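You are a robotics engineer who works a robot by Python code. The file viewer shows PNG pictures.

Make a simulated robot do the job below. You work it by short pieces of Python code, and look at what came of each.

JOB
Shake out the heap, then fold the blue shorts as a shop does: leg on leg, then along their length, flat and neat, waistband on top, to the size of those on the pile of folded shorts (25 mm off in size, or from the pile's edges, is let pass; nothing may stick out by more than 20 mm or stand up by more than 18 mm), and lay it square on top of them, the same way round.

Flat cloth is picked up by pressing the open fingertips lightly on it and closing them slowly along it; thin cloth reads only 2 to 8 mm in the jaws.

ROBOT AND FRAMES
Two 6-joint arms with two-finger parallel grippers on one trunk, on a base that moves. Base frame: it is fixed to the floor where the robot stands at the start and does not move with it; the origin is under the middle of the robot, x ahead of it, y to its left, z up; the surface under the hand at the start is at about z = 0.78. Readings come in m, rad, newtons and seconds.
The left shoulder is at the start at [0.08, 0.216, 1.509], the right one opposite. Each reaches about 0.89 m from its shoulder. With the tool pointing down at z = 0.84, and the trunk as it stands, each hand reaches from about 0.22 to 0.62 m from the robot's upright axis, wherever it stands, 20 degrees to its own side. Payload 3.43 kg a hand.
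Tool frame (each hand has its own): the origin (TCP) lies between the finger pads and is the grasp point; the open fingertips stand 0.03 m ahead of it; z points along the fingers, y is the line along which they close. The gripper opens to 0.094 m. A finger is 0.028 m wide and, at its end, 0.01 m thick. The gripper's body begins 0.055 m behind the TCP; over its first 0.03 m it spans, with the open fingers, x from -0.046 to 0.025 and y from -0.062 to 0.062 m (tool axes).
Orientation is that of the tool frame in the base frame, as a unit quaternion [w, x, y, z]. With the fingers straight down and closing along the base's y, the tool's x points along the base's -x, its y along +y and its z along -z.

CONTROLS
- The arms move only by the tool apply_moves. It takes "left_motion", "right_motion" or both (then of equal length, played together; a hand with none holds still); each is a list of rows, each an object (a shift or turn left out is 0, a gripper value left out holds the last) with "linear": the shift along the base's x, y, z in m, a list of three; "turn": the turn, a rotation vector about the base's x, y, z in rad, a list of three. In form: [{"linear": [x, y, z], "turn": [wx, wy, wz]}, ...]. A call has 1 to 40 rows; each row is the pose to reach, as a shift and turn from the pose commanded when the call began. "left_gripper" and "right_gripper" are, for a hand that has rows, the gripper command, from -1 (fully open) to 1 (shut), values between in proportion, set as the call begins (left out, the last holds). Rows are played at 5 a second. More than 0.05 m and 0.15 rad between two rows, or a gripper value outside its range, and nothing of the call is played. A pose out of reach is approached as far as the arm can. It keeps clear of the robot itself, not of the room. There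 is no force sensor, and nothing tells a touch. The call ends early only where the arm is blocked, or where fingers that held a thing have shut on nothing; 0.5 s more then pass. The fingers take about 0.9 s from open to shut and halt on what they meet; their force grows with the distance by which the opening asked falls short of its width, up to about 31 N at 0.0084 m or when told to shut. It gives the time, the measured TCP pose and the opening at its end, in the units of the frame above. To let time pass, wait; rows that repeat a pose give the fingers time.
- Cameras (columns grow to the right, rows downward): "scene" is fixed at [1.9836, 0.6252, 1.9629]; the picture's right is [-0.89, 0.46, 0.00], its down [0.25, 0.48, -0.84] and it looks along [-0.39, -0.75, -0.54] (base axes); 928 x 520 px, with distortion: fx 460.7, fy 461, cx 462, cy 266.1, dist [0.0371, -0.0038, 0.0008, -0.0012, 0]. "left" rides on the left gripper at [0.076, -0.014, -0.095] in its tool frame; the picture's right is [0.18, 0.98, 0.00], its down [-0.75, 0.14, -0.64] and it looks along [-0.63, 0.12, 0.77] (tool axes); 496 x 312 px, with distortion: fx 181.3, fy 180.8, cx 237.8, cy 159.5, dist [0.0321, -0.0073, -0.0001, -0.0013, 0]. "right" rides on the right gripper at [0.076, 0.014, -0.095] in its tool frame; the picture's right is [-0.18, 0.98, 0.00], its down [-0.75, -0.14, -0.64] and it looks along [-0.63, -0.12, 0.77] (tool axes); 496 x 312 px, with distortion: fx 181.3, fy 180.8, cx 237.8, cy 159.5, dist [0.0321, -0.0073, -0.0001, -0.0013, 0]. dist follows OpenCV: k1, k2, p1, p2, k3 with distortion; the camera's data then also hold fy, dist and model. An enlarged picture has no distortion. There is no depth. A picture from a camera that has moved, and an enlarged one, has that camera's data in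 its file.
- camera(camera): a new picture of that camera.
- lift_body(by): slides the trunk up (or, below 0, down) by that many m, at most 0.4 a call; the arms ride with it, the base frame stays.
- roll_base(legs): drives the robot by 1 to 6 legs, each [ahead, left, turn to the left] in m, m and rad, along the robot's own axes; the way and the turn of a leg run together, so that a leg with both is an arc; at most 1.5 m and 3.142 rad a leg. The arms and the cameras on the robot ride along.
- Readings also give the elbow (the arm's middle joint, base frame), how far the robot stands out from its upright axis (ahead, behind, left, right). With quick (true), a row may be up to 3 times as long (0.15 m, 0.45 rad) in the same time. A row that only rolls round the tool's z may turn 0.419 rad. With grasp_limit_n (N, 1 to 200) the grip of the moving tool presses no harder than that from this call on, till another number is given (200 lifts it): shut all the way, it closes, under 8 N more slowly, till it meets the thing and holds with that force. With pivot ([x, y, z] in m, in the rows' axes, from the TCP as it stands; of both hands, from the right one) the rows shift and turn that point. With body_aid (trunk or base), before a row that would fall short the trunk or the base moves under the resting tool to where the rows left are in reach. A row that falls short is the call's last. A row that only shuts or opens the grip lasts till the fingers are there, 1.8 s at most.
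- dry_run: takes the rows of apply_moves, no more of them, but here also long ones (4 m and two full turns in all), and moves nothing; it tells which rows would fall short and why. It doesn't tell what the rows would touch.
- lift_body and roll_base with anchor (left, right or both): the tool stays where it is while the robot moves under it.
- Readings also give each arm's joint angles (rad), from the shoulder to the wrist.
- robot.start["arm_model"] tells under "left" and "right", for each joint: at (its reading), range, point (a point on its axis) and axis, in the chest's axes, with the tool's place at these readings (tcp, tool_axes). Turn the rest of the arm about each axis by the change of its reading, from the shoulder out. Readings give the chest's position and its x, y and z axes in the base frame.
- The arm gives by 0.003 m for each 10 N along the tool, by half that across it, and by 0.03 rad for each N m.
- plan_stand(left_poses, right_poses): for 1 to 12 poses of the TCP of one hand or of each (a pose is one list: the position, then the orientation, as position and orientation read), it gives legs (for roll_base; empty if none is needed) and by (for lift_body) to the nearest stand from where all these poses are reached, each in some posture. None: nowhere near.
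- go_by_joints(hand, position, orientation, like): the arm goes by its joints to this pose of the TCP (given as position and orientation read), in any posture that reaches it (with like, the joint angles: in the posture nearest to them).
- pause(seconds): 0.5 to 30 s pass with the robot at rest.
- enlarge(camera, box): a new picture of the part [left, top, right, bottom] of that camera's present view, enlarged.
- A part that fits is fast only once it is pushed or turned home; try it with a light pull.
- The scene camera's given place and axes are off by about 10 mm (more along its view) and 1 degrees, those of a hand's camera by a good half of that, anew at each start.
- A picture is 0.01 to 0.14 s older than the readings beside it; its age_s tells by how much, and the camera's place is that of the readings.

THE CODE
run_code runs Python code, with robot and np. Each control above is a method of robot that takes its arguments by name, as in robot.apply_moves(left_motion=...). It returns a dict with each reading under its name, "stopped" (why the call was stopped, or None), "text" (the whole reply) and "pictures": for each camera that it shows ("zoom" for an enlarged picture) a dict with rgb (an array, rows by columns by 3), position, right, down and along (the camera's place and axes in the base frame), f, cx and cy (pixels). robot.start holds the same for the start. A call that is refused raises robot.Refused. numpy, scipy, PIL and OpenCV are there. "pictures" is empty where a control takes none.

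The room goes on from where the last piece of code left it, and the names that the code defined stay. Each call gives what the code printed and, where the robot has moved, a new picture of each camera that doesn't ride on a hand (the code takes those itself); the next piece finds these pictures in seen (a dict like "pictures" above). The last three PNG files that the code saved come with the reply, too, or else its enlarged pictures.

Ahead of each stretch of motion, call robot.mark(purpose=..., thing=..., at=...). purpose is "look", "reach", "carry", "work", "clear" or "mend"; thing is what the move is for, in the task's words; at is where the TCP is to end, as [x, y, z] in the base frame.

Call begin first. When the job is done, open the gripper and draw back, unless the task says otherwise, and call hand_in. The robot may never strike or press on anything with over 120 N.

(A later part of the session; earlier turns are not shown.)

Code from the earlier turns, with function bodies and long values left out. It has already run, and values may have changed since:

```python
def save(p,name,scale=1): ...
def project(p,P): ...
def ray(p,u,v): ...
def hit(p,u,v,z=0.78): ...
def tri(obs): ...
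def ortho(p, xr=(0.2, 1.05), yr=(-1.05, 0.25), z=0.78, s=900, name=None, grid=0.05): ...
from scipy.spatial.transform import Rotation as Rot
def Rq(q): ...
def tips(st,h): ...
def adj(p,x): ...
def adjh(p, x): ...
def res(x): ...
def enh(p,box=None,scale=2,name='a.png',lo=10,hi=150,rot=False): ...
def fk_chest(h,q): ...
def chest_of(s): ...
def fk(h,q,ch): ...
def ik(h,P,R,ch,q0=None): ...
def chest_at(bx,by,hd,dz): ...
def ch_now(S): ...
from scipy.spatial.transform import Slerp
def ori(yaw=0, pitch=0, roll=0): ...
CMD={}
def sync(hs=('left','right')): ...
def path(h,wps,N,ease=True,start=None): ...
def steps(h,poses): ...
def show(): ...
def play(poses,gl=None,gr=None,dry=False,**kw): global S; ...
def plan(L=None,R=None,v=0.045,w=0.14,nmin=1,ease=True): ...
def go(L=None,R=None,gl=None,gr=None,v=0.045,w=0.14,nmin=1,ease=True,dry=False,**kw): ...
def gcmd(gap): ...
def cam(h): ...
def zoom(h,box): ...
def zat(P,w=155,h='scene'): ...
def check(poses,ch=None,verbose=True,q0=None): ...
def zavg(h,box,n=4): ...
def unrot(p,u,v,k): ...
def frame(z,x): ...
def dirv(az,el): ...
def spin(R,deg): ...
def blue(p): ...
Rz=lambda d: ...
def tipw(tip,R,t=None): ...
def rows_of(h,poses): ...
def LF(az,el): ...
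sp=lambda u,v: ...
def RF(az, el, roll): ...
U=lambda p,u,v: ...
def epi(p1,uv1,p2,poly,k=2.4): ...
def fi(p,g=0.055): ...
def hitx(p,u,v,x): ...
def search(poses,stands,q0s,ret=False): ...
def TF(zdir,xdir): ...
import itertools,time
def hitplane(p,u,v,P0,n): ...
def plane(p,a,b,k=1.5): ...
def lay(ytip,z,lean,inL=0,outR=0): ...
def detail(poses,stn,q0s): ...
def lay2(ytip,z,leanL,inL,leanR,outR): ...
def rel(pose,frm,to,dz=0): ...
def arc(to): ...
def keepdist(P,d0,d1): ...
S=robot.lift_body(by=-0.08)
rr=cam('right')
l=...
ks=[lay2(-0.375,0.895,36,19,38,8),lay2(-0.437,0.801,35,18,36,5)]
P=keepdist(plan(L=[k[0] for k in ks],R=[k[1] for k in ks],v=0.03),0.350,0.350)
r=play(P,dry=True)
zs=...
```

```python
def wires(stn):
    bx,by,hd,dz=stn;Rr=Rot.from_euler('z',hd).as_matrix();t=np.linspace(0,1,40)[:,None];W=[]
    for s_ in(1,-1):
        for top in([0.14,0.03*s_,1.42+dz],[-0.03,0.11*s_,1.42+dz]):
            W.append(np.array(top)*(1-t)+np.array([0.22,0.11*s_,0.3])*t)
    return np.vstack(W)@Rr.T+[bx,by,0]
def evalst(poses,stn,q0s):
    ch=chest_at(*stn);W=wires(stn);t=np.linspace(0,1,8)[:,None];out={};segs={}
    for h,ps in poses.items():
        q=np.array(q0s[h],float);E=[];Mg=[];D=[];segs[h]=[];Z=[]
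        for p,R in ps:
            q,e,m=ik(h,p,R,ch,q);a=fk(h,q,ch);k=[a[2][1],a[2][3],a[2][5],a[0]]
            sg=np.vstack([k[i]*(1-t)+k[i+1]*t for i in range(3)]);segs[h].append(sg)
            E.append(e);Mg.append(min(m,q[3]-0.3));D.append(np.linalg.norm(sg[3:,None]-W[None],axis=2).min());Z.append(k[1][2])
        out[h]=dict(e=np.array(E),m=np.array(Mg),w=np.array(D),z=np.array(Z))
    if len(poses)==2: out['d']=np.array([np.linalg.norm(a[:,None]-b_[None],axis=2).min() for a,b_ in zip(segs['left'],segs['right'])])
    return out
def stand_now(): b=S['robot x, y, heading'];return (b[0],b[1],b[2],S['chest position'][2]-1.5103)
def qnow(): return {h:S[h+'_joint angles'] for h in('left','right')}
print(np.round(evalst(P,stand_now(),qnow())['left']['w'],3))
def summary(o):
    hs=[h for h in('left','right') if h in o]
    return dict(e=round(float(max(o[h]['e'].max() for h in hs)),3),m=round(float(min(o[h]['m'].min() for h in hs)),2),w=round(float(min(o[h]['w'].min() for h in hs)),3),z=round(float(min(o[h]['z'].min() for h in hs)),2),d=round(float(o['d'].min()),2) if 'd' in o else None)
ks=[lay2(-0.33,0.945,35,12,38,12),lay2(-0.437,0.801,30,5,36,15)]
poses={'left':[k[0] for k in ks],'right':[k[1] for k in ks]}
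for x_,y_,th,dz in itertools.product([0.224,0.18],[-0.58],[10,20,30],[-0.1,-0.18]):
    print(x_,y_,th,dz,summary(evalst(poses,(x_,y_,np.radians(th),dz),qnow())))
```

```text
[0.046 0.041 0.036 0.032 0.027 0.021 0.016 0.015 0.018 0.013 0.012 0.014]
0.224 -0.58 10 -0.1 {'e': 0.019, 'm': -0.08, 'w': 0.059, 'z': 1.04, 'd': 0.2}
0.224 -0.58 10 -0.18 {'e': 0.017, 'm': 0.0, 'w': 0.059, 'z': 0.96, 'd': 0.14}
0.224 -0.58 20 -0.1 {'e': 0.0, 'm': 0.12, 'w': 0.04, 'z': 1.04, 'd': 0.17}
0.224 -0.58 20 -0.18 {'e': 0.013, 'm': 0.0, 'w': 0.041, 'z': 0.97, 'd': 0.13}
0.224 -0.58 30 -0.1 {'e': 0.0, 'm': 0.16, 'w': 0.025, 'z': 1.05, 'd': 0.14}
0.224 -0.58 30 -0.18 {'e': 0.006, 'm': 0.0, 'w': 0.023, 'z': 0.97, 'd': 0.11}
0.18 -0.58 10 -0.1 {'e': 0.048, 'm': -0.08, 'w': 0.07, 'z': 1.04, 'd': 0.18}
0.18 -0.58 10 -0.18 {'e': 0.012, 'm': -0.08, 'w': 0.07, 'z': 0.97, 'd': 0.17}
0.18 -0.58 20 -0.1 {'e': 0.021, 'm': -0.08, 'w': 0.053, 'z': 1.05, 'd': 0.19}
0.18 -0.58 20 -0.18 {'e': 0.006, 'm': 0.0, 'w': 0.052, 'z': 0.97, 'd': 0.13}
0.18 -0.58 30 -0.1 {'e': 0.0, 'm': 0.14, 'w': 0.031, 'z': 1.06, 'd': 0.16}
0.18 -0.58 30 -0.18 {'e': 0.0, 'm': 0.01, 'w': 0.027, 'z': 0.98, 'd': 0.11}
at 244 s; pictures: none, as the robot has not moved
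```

```python
ks=[lay2(-0.365,0.905,34,12,38,14),lay2(-0.437,0.801,30,6,36,17)]
P=keepdist(plan(L=[k[0] for k in ks],R=[k[1] for k in ks],v=0.03),0.350,0.350)
full={h:[CMD[h]]+P[h] for h in P}
o=evalst(full,(0.224,-0.5785,np.radians(19),-0.1),qnow());print(summary(o),np.round(o['left']['m'],2),np.round(o['right']['m'],2))
```

```text
{'e': 0.0, 'm': 0.14, 'w': 0.042, 'z': 1.04, 'd': 0.16} [0.16 0.15 0.15 0.15 0.14 0.15 0.16 0.17 0.19 0.21 0.24 0.26 0.28] [0.56 0.58 0.6  0.61 0.62 0.62 0.6  0.57 0.53 0.47 0.4  0.33 0.25]
at 244 s; pictures: none, as the robot has not moved
```

```python
robot.mark(purpose='carry',thing='blue shorts: lay flat on the table',at=[0.575,-0.452,0.827])
S=robot.roll_base(legs=[[0,0,float(np.radians(19)-S['robot x, y, heading'][2])]],anchor='both');show();sync()
P=keepdist(plan(L=[k[0] for k in ks],R=[k[1] for k in ks],v=0.03),0.350,0.350)
r=play(P,dry=True)
if 'every row' in r['text']:
    play(P)
    zs=zat([0.76,-0.22,0.80],240);enh(zs,None,1.4,'b.png',hi=190)
    ortho(zs,(0.4,1.15),(-0.6,0.1),z=0.785,s=1300,name='o.png');
```

```text
left [0.5688, -0.2849, 1.0419] err [ 0.0011 -0.0023 -0.0006] 0.009 gap 0.0031 q [-0.536, -0.106, 0.0, 2.283, -0.719, -1.847, -0.234] el [0.228, -0.347, 1.046]
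right [0.9216, -0.288, 1.042] err [ 0.0008 -0.0041 -0.0005] 0.009 gap 0.005 q [-0.257, 0.824, 0.0, 0.88, 0.463, -1.136, 0.599] el [0.612, -0.594, 1.191]
t 248.7 stopped None base [0.2211, -0.58, 0.325] chest z 1.4096
every row is in reach
left [0.5736, -0.4522, 0.8272] err [-0.0003 -0.0003  0.0004] 0.005 gap 0.0031 q [-0.902, 0.086, 0.0, 1.45, -0.504, -1.726, 0.511] el [0.287, -0.384, 1.052]
right [0.9181, -0.4543, 0.8246] err [-0.0001 -0.0004  0.0004] 0.007 gap 0.005 q [-0.033, 0.628, 0.0, 0.553, 0.67, -0.749, 0.065] el [0.596, -0.669, 1.138]
t 251.9 stopped None base [0.2212, -0.58, 0.325] chest z 1.4096
at 252 s; pictures: scene, b.png, o.png
```

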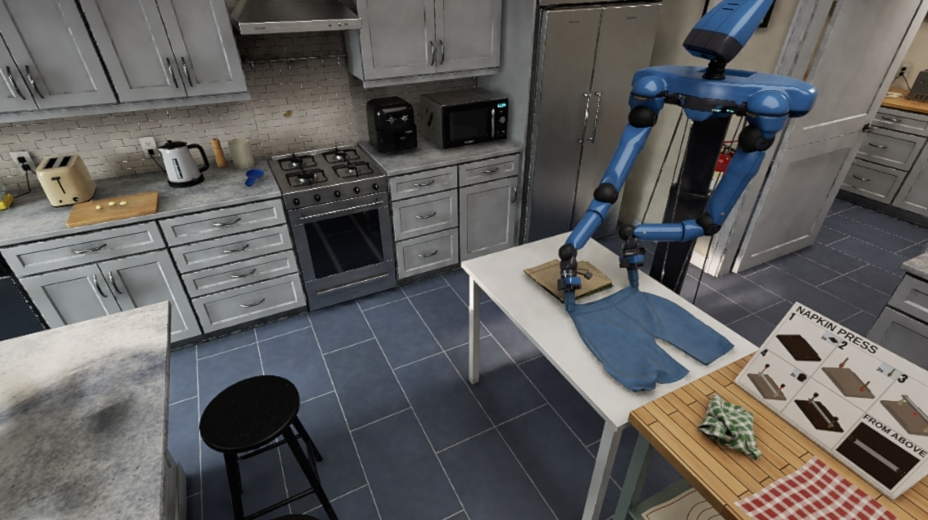

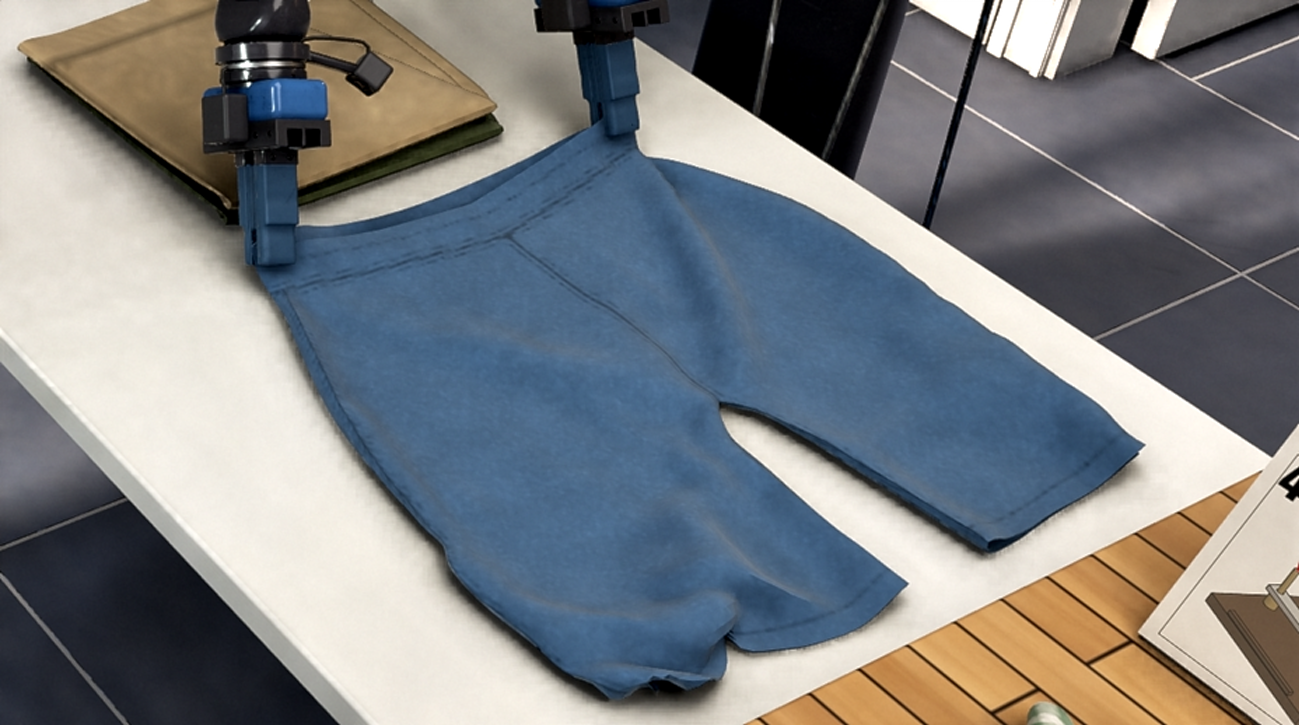

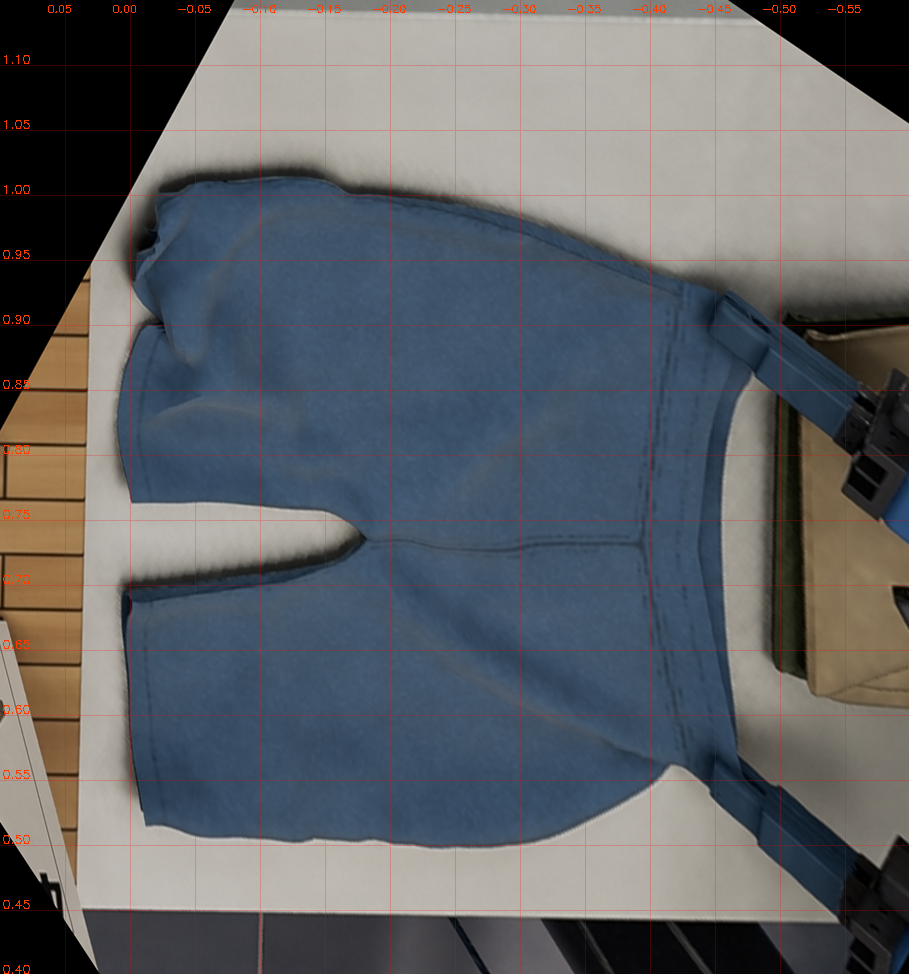

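```python
l=cam('left');enh(l,None,2.4,'l.png',hi=200)
zs=zat([0.58,-0.08,0.79],155);enh(zs,None,1.4,'b.png',hi=150)
zs2=zat([0.92,-0.06,0.79],155);enh(zs2,None,1.4,'a.png',hi=150)
```

```text
at 252 s; pictures: l.png, b.png, a.png
```

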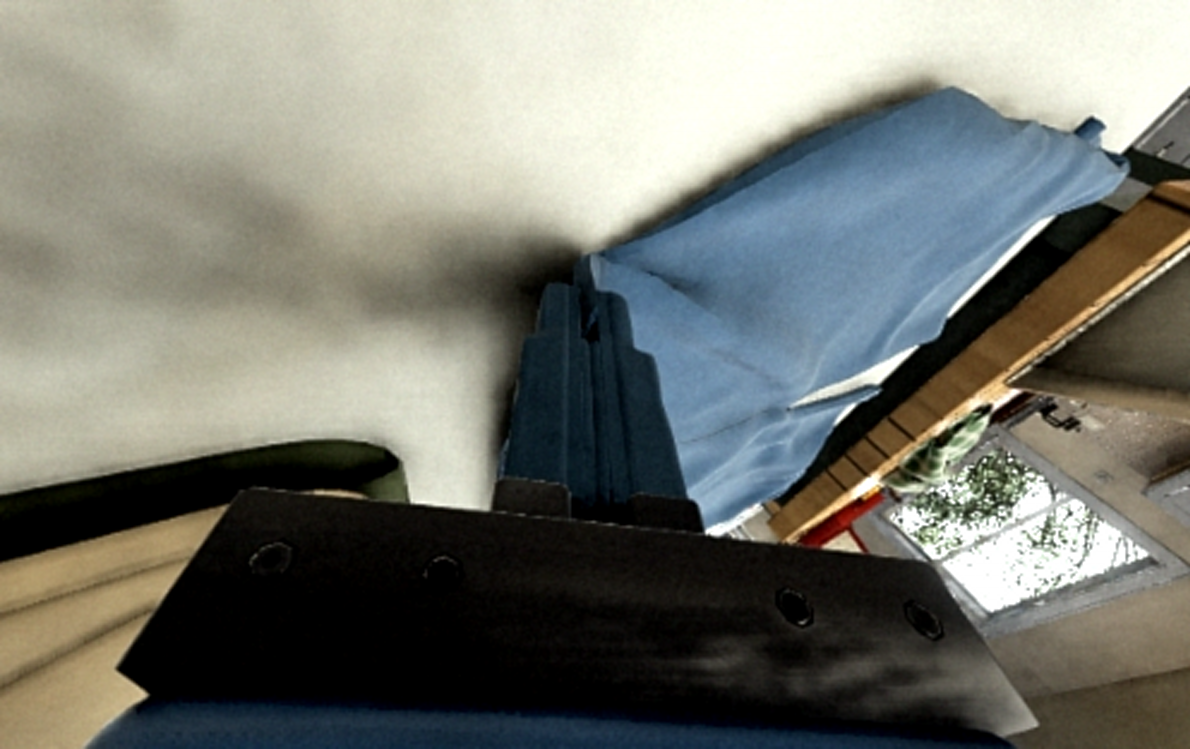

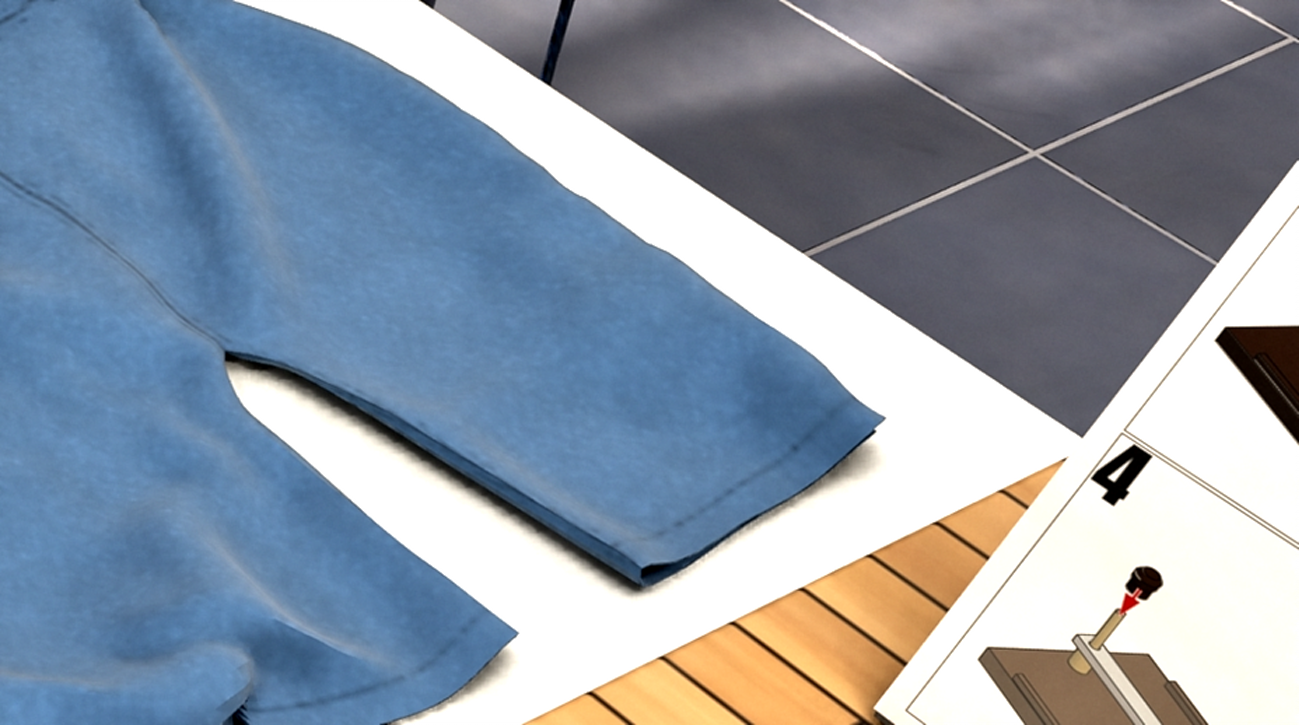

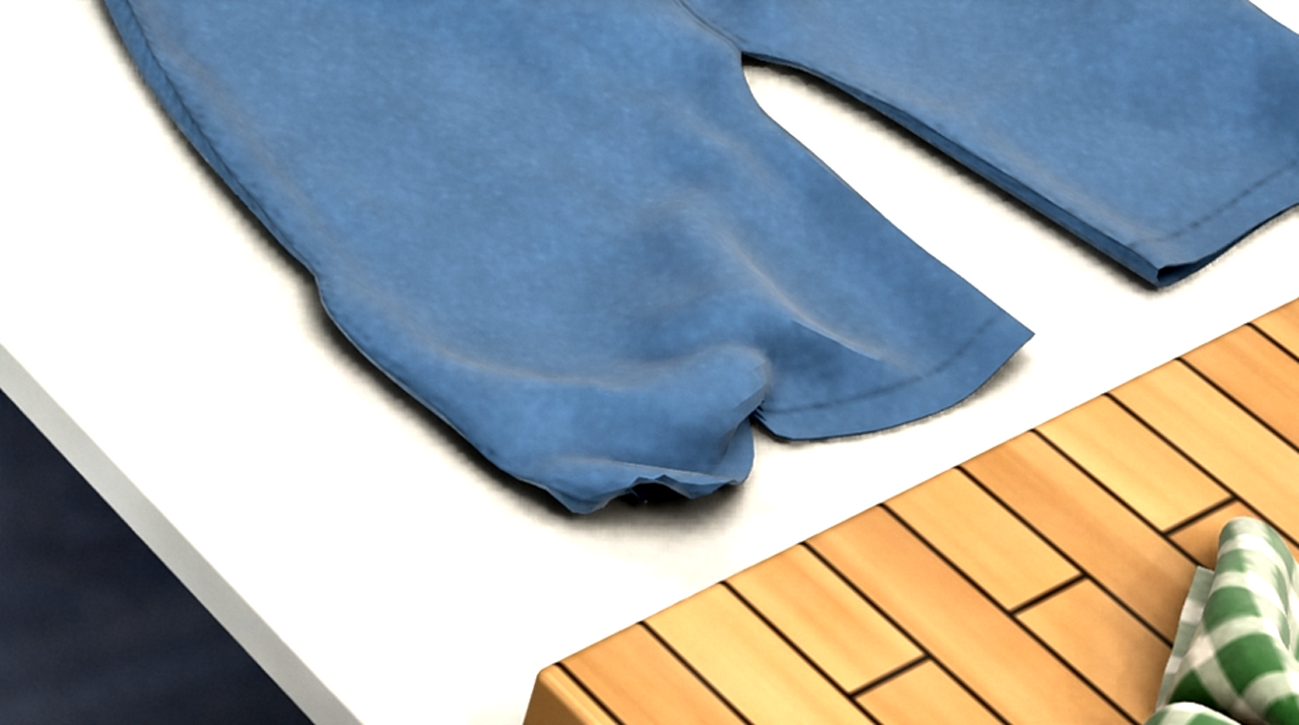

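```python
robot.mark(purpose='clear',thing='blue shorts, waistband',at=[0.56,-0.45,0.96])
P={}
for h in('left','right'):
    p0,R0=CMD[h]
    P[h]=[(p0,R0)]*2+path(h,[(p0-R0[:,2]*0.045,R0),(p0-R0[:,2]*0.05+[0,0.01,0.07],R0)],7)
r=play(P,dry=True)
if 'every row' in r['text']:
    play(P,gl=gcmd(0.024),gr=gcmd(0.024))
    zs=zat([0.76,-0.22,0.80],240);enh(zs,None,1.4,'b.png',hi=190)
    l=cam('left');enh(l,None,2.4,'l.png',hi=200)
```

```text
left hand would fall short: row 9 (row 9: joint 5 at its end (1 is at the shoulder); short by 0.013 m and 0.0 rad; the last pose is in reach with the trunk moved by 0.05 m; with body_aid the robot looks for a place from which the rows are in reach)
at 252 s; pictures: scene
```

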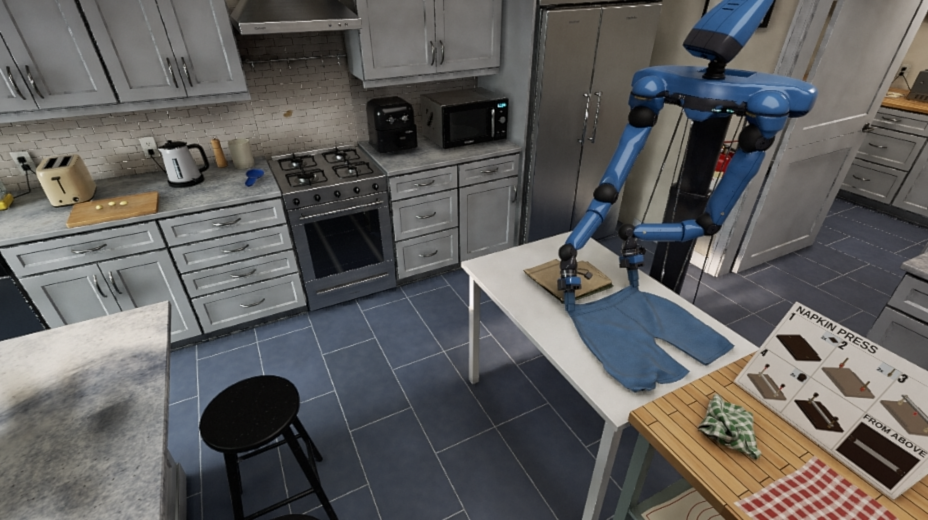

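```python
ST=(0.215,-0.30,0.0);b=S['robot x, y, heading']
tg={'left':rel((np.array([0.51,-0.10,0.96]),ori(0,5)),ST,b),'right':rel((np.array([0.78,-0.47,0.98]),ori(0,25)),ST,b)}
P={}
for h in('left','right'):
    p0,R0=CMD[h]
    Rm=Slerp([0,1],Rot.from_matrix([R0,tg[h][1]]))(0.4).as_matrix()
    P[h]=[(p0,R0)]*2+path(h,[(p0-R0[:,2]*0.04,R0),(p0-R0[:,2]*0.045+[0,0.01,0.05],Rm),tg[h]],12)
    print(steps(h,P[h]))
r=play(P,dry=True)
if 'every row' in r['text']:
    play(P,gl=gcmd(0.024),gr=gcmd(0.024))
    zs=zat([0.76,-0.22,0.80],240);enh(zs,None,1.4,'b.png',hi=190)
```

```text
(np.float64(0.038692793882790476), 0.09521775074670843)
(np.float64(0.029873386032973015), 0.08615909919920425)
every row is in reach
left [0.4371, -0.2956, 0.9593] err [ 0.0002  0.0007 -0.0007] 0.005 gap 0.0242 q [-0.096, -0.403, 0.0, 2.414, -0.009, -1.92, 0.082] el [0.124, -0.372, 1.062]
right [0.8105, -0.5608, 0.9799] err [-0.0004 -0.0001 -0.0001] 0.003 gap 0.0239 q [-0.103, 0.161, 0.0, 1.871, -0.044, -1.595, 0.096] el [0.455, -0.715, 1.058]
t 256.8 stopped None base [0.2211, -0.58, 0.325] chest z 1.4096
at 257 s; pictures: scene, b.png
```

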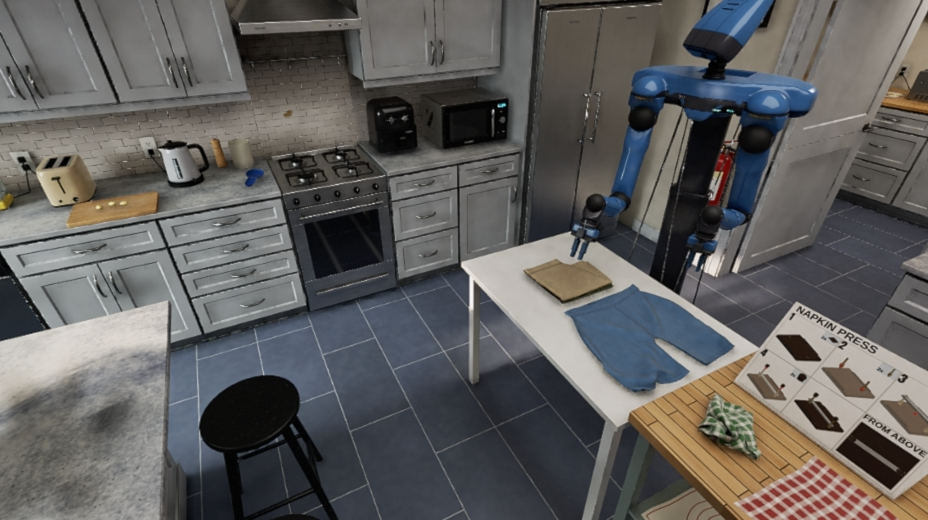

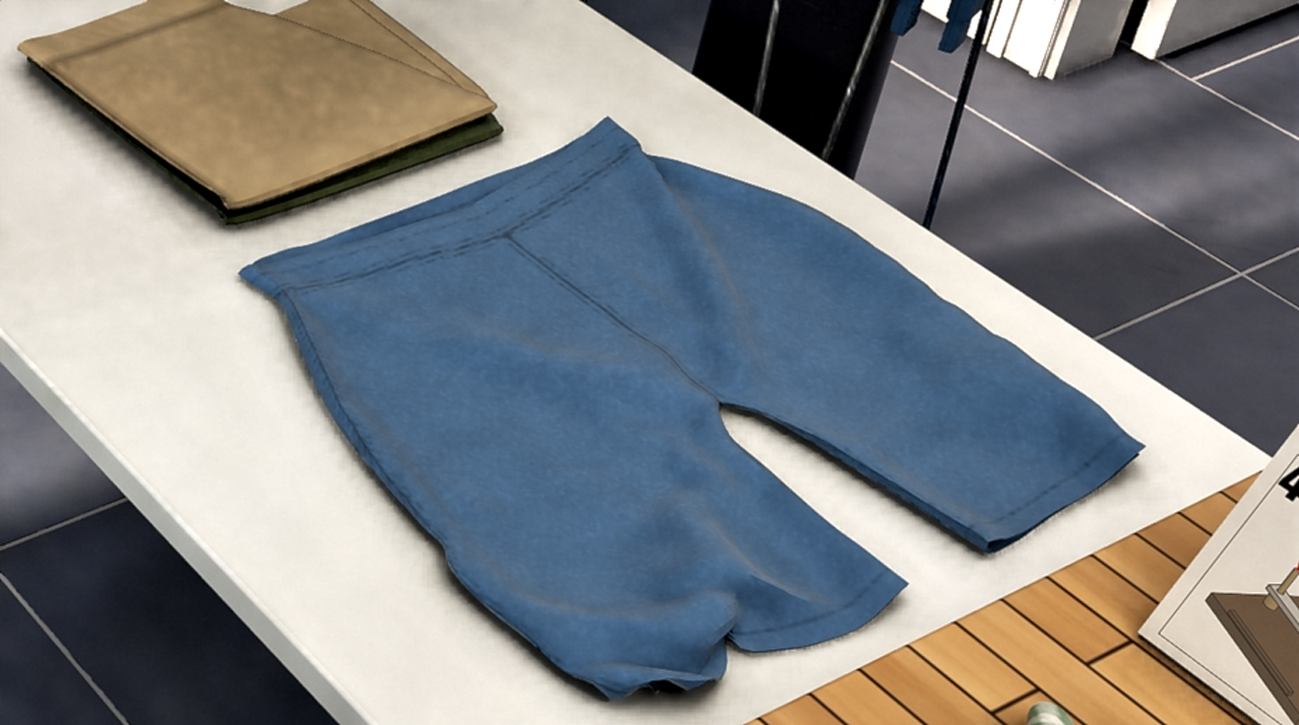

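```python
robot.mark(purpose='reach',thing='blue shorts, near leg hem',at=[0.51,-0.10,0.96])
S=robot.roll_base(legs=[arc(ST)]);sync();show()
l=cam('left');enh(l,None,2.4,'l.png',hi=200,rot=True)
zl=zat([0.53,-0.08,0.785],200,'left');enh(zl,None,2.4,'a.png',hi=150,rot=True)
rr=cam('right');enh(rr,None,2.4,'r.png',hi=200,rot=True)
```

```text
left [0.5055, -0.0976, 0.9601] err [0. 0. 0.] 0.0 gap 0.0242 q [-0.098, -0.403, 0.0, 2.414, -0.009, -1.92, 0.086] el [0.185, -0.07, 1.062]
right [0.7768, -0.4662, 0.98] err [0. 0. 0.] 0.0 gap 0.0239 q [-0.103, 0.161, 0.0, 1.871, -0.044, -1.595, 0.096] el [0.391, -0.5, 1.058]
t 259.0 stopped None base [0.2185, -0.294, 0.01] chest z 1.4096
at 259 s; pictures: scene, l.png, a.png, r.png
```

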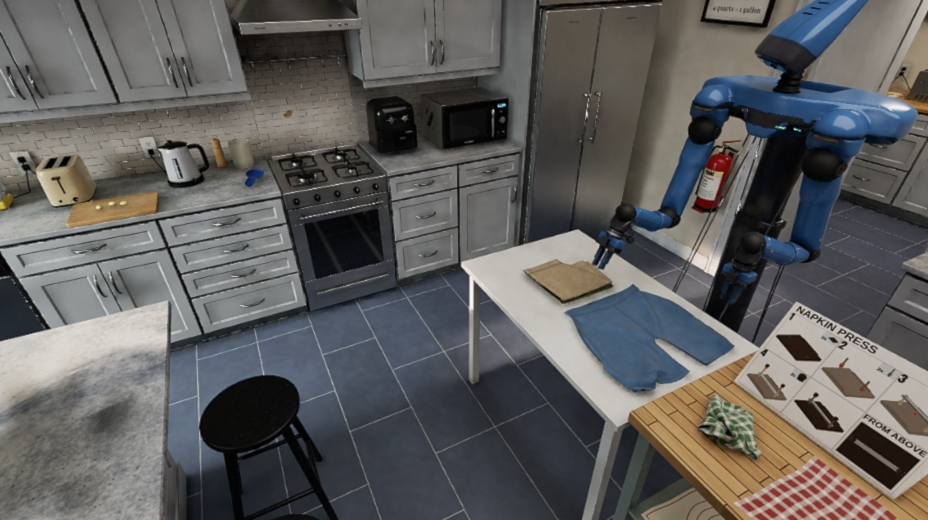

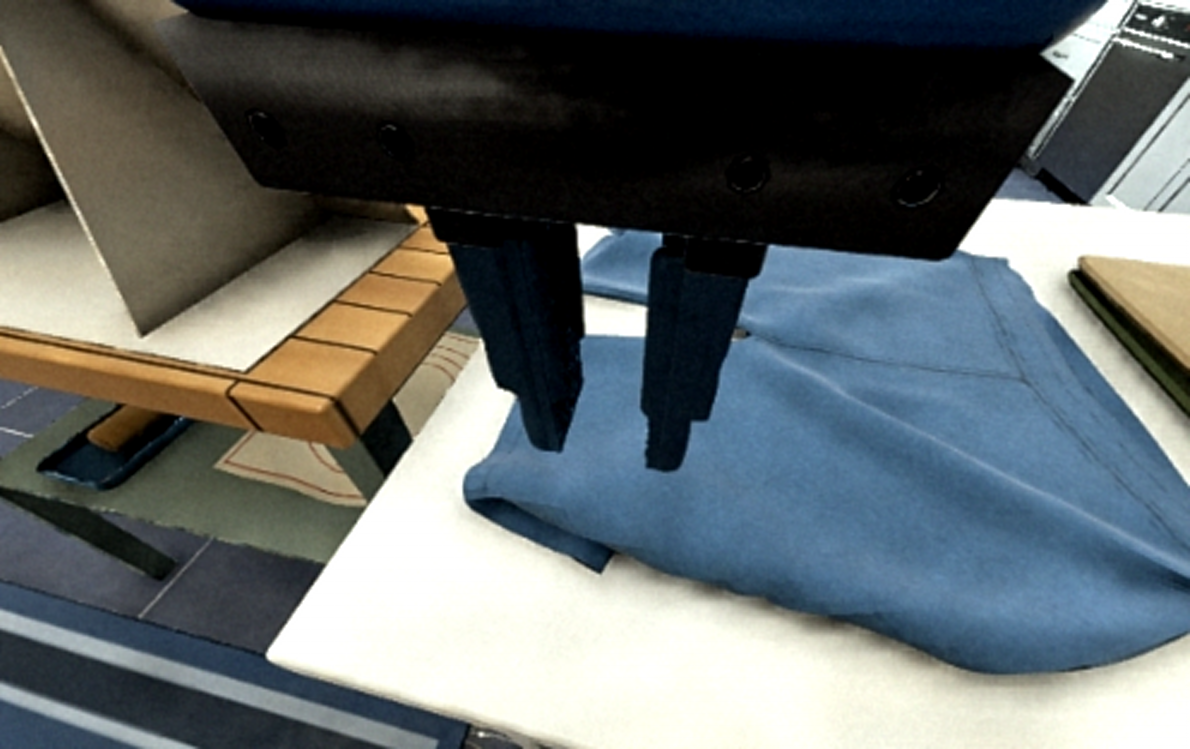

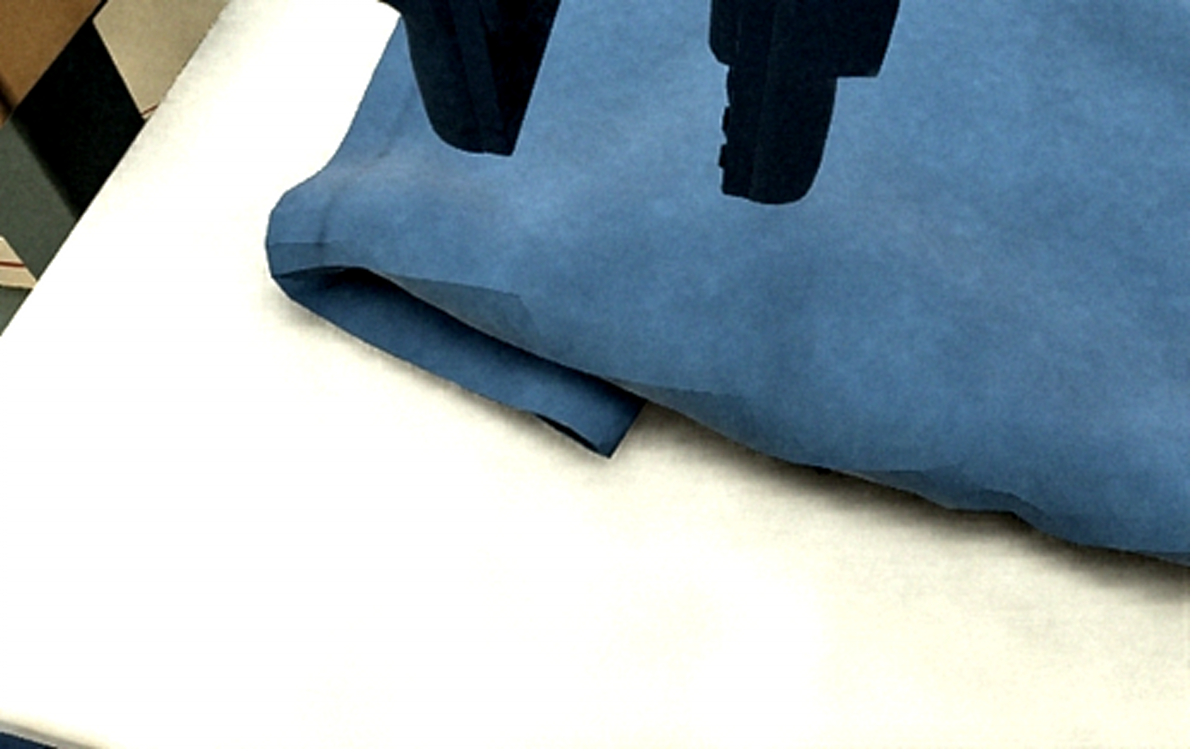

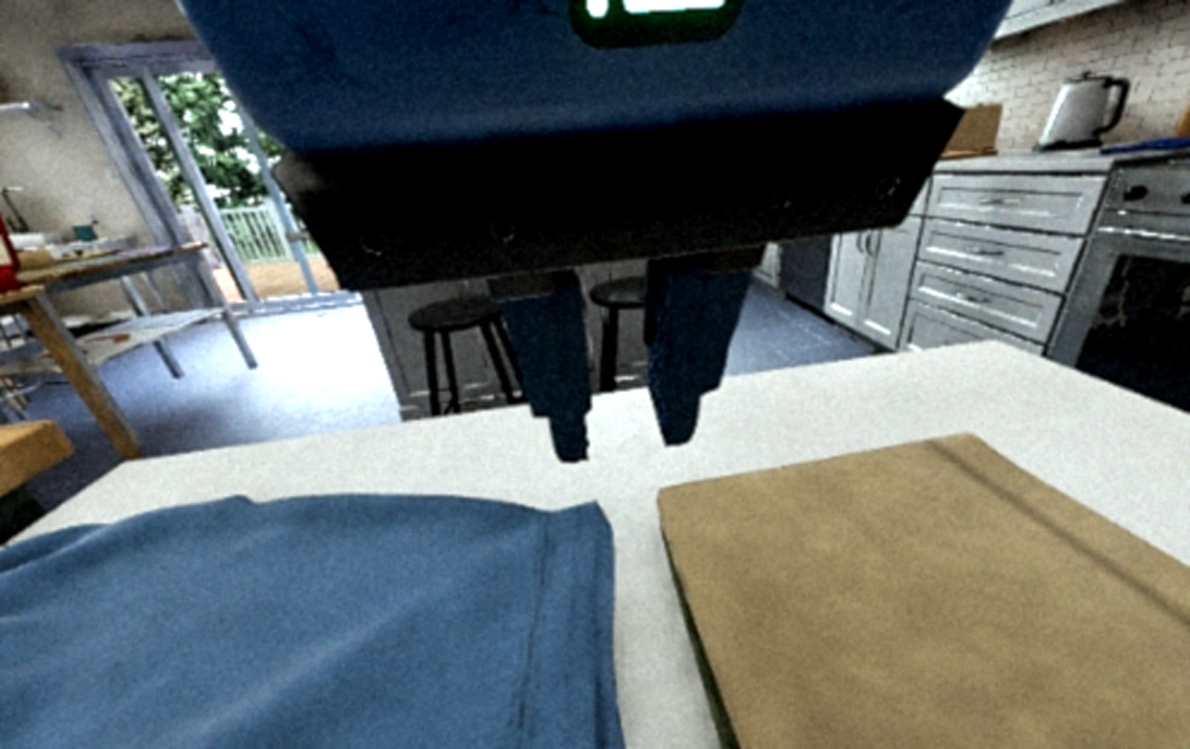

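```python
for uv,z in[((610,457),0.781),((535,413),0.781),((400,360),0.781),((272,280),0.785),((645,403),0.783),((380,268),0.8),((520,345),0.795),((800,463),0.79),((1190,565),0.785)]:
    print(uv,np.round(hit(zl,*unrot(zl,*uv,2.4),z),4))
ortho(l,(0.42,0.80),(-0.5,0.08),z=0.783,s=2200,name='o.png',grid=0.02);
```

```text
(610, 457) [ 0.5138 -0.0883  0.781 ]
(535, 413) [ 0.5203 -0.0683  0.781 ]
(400, 360) [ 0.5265 -0.032   0.781 ]
(272, 280) [0.5387 0.0065 0.785 ]
(645, 403) [ 0.5269 -0.0941  0.783 ]
(380, 268) [ 0.54   -0.0248  0.8   ]
(520, 345) [ 0.5299 -0.0629  0.795 ]
(800, 463) [ 0.5176 -0.1316  0.79  ]
(1190, 565) [ 0.5145 -0.2177  0.785 ]
at 259 s; pictures: o.png
```

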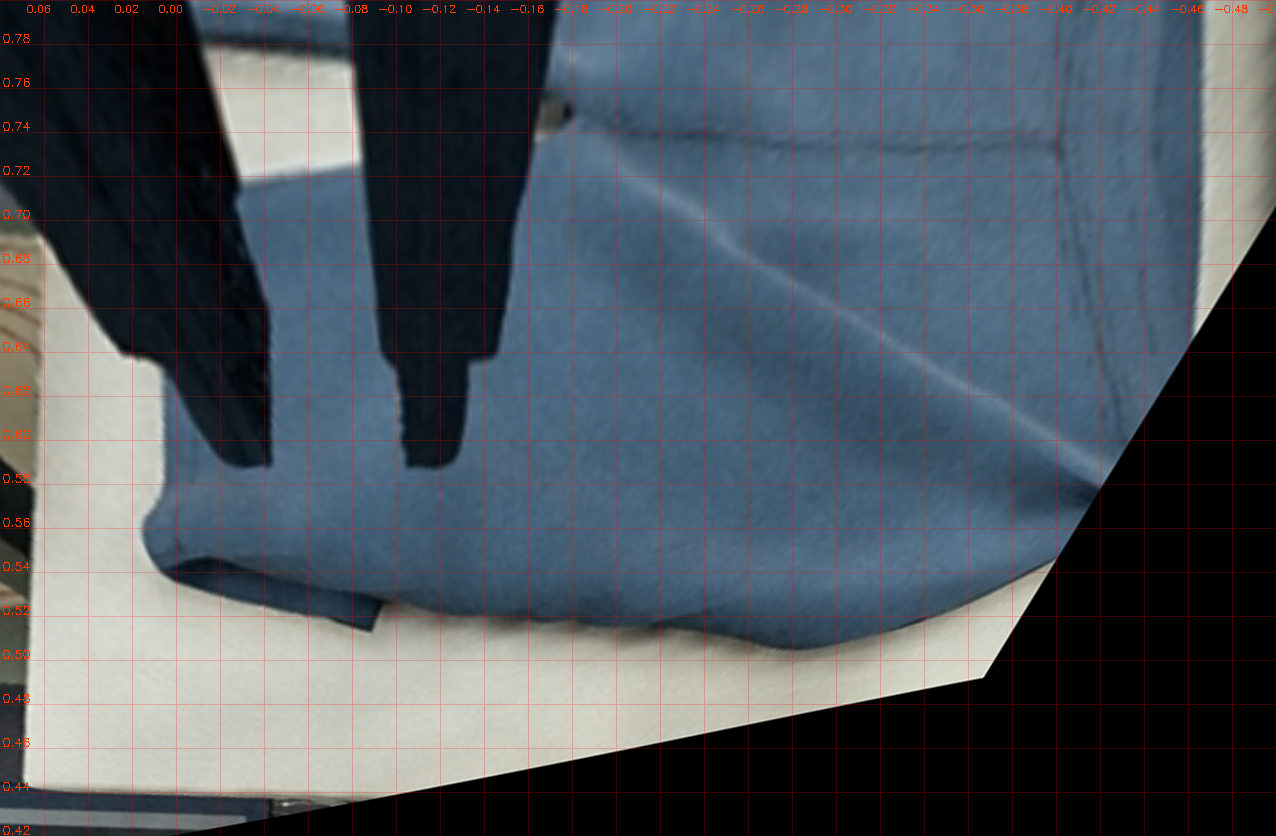

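```python
Rp=ori(-14,0)
c=np.array([0.529,-0.078])
back=dirv(-14,0)[:2]
P=plan(L=[(np.r_[c-back*0.026,0.85],Rp),(np.r_[c-back*0.022,0.819],Rp),(np.r_[c,0.817],Rp),(np.r_[c,0.8075],Rp)],v=0.02,ease=False);check(P)
r=play(P,dry=True)
if 'every row' in r['text']:
    robot.mark(purpose='reach',thing='blue shorts, tucked hem corner',at=[0.529,-0.078,0.808])
    play(P,gl=gcmd(0.048))
    zl=zoom('left',[130,30,380,190]);enh(zl,None,2.4,'a.png',hi=130,rot=True)
    zs=zat([0.53,-0.08,0.79],155);enh(zs,None,1.4,'b.png',hi=170)
```

```text
left N 10 err 0.0000 margin 0.13 dq 0.07 qmin [-0.08 -0.43  0.    1.89 -0.01 -1.88 -0.27] qmax [ 0.02 -0.34  0.    2.38  0.   -1.56  0.03] elbow zmin 1.05
every row is in reach
left [0.5285, -0.0761, 0.8124] err [-0.0005  0.0019  0.0049] 0.011 gap 0.0484 q [-0.005, -0.325, 0.0, 1.892, -0.009, -1.569, -0.243] el [0.212, -0.079, 1.055]
right [0.7756, -0.4644, 0.9806] err [-0.0012  0.0018  0.0006] 0.002 gap 0.0239 q [-0.103, 0.161, 0.0, 1.869, -0.044, -1.593, 0.096] el [0.391, -0.499, 1.058]
t 261.5 stopped None base [0.2184, -0.2937, 0.01] chest z 1.4099
at 261 s; pictures: scene, a.png, b.png
```

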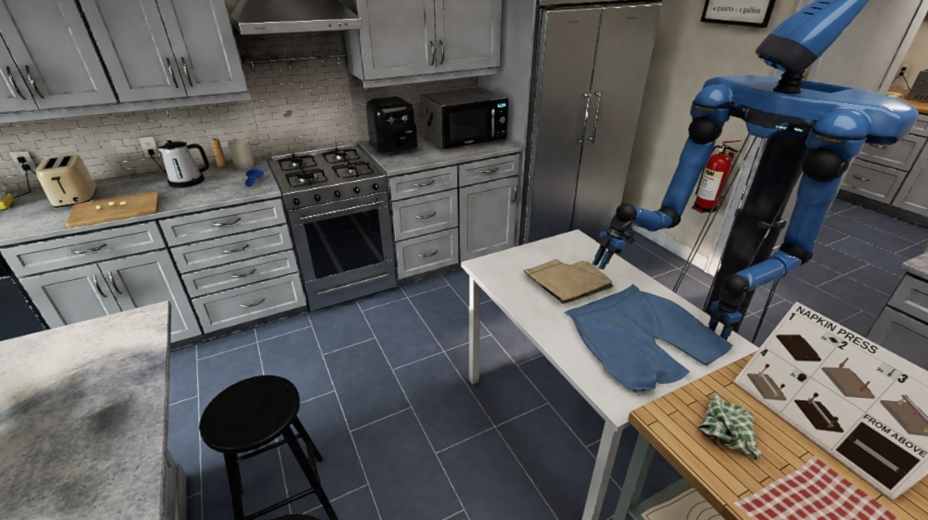

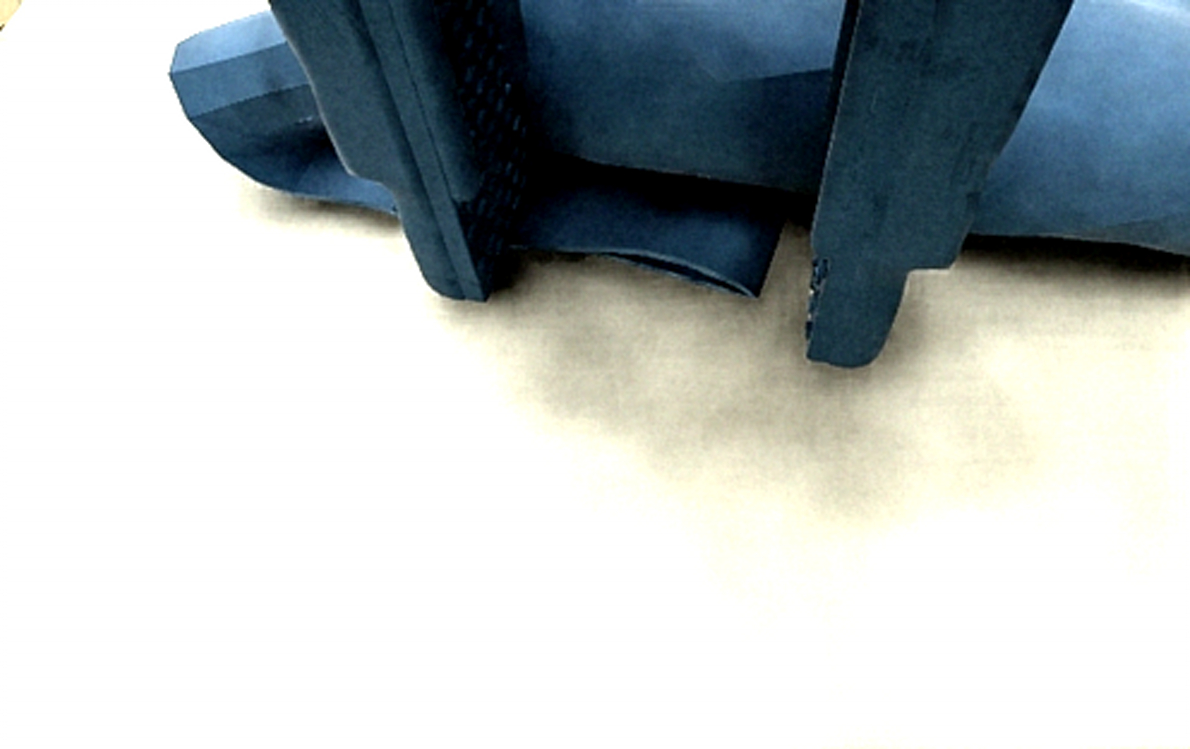

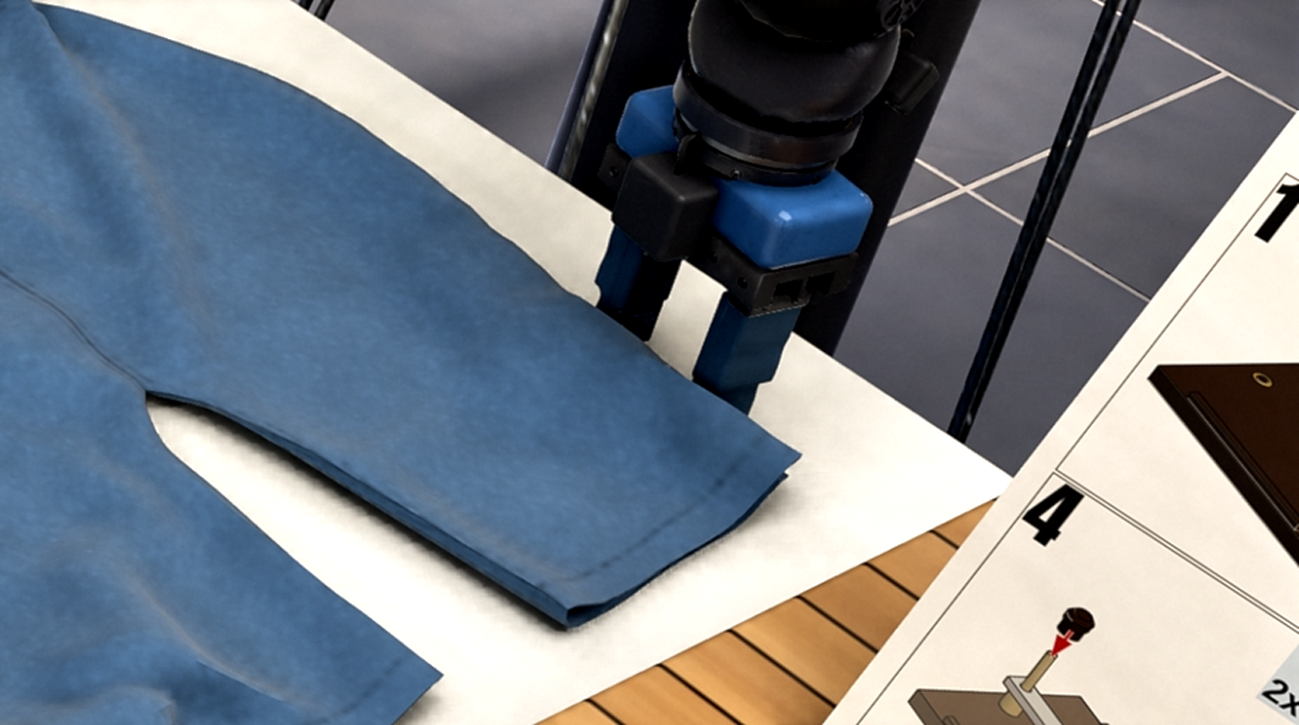

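```python
import inspect
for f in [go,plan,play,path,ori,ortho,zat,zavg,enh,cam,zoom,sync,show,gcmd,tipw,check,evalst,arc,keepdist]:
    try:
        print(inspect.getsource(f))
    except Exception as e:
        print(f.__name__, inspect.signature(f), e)
```

```text
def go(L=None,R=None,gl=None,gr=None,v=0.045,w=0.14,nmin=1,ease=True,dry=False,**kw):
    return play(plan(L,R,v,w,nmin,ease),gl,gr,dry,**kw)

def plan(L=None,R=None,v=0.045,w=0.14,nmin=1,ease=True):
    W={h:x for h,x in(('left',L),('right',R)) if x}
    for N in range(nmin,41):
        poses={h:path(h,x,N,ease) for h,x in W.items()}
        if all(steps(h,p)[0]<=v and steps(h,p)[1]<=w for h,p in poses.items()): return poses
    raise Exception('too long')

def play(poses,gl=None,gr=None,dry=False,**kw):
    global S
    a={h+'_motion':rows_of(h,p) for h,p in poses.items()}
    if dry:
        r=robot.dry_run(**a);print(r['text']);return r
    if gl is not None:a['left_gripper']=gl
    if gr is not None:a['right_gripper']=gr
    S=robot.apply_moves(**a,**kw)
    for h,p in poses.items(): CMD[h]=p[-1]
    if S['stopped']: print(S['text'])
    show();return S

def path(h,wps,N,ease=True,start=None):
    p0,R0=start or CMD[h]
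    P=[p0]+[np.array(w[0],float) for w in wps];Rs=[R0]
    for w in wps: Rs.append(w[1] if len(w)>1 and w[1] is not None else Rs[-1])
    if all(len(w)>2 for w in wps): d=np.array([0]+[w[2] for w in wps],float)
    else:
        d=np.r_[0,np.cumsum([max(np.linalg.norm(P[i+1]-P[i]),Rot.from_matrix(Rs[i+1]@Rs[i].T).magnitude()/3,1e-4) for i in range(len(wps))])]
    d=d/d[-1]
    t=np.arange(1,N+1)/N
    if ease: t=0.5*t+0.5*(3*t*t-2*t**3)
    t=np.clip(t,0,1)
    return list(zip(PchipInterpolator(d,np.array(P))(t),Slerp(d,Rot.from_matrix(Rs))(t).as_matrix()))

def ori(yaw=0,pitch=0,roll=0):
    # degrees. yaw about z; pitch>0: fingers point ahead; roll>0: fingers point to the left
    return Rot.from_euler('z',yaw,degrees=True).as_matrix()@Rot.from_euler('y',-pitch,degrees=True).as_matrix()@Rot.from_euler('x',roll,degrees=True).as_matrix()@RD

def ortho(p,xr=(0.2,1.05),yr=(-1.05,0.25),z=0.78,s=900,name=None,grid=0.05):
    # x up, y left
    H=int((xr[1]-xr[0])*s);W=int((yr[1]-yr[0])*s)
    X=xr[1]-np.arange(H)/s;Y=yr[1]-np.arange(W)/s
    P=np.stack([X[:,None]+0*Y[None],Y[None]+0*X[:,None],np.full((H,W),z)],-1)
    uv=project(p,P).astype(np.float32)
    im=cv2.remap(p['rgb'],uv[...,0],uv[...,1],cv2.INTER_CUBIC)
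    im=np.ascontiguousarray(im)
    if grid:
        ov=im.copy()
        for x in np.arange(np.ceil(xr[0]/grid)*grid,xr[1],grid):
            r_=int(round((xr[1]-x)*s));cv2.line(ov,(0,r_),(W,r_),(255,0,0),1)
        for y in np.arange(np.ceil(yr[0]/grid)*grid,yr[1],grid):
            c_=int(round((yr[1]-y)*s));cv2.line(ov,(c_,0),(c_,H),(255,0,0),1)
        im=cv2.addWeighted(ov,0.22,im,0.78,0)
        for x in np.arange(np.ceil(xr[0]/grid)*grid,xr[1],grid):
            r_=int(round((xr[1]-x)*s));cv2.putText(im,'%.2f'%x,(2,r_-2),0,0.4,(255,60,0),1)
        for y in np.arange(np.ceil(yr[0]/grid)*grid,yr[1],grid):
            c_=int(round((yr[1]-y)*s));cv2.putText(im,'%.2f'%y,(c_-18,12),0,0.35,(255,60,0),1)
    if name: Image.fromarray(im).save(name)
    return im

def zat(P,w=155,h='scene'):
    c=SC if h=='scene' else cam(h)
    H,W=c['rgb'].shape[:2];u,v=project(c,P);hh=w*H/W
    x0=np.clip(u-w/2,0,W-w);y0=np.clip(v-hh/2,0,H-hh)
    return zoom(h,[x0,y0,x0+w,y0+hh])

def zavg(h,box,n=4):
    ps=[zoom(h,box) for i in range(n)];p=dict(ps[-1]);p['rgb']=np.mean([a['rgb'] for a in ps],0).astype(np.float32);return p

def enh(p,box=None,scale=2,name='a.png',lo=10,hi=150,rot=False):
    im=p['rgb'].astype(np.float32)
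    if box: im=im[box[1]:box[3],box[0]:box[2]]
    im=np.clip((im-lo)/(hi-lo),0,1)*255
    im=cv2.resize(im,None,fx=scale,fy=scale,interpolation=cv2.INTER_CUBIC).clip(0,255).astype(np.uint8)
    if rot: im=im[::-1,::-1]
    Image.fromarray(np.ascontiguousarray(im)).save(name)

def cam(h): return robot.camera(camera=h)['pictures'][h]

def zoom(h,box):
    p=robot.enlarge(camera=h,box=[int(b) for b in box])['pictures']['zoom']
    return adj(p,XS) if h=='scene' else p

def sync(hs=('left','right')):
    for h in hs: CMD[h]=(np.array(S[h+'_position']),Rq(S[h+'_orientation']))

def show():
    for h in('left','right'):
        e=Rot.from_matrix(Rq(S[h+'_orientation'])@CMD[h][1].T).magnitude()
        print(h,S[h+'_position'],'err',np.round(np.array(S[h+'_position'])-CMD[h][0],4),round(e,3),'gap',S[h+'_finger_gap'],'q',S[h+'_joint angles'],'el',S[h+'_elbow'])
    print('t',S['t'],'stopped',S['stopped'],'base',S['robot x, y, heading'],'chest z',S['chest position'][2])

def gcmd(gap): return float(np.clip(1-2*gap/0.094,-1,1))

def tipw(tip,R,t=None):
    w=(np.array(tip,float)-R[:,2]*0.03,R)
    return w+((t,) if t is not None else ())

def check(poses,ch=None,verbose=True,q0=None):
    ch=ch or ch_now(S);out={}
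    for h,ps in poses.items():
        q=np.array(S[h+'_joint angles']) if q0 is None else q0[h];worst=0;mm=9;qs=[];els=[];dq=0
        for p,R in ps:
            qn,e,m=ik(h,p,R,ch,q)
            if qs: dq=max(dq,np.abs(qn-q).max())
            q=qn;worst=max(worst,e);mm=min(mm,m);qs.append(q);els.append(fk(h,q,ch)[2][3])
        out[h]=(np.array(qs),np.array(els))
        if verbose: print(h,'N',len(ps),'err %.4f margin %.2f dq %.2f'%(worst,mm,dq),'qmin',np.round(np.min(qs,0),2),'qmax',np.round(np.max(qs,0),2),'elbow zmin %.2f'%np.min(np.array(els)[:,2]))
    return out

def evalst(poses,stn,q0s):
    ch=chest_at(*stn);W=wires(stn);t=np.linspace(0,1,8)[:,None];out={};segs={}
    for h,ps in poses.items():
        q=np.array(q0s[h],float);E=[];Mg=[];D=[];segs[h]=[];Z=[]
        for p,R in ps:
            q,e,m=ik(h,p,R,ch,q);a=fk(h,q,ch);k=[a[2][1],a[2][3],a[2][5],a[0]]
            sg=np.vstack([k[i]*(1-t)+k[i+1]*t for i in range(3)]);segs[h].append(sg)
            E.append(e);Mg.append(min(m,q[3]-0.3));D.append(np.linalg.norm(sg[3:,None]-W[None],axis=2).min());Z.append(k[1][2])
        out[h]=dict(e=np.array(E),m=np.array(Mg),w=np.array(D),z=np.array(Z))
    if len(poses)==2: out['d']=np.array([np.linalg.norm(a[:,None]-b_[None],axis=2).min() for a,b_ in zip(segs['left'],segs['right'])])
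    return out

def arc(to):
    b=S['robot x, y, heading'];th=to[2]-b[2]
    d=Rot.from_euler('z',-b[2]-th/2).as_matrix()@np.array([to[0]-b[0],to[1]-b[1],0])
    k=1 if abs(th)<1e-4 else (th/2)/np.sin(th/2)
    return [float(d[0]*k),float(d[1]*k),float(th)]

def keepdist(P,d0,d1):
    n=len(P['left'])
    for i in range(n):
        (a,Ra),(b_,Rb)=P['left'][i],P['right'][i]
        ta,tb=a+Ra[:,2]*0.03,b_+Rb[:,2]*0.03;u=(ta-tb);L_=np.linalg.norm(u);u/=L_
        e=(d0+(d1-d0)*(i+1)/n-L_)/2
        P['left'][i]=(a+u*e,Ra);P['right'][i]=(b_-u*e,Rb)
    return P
at 261 s; pictures: none, as the robot has not moved
```

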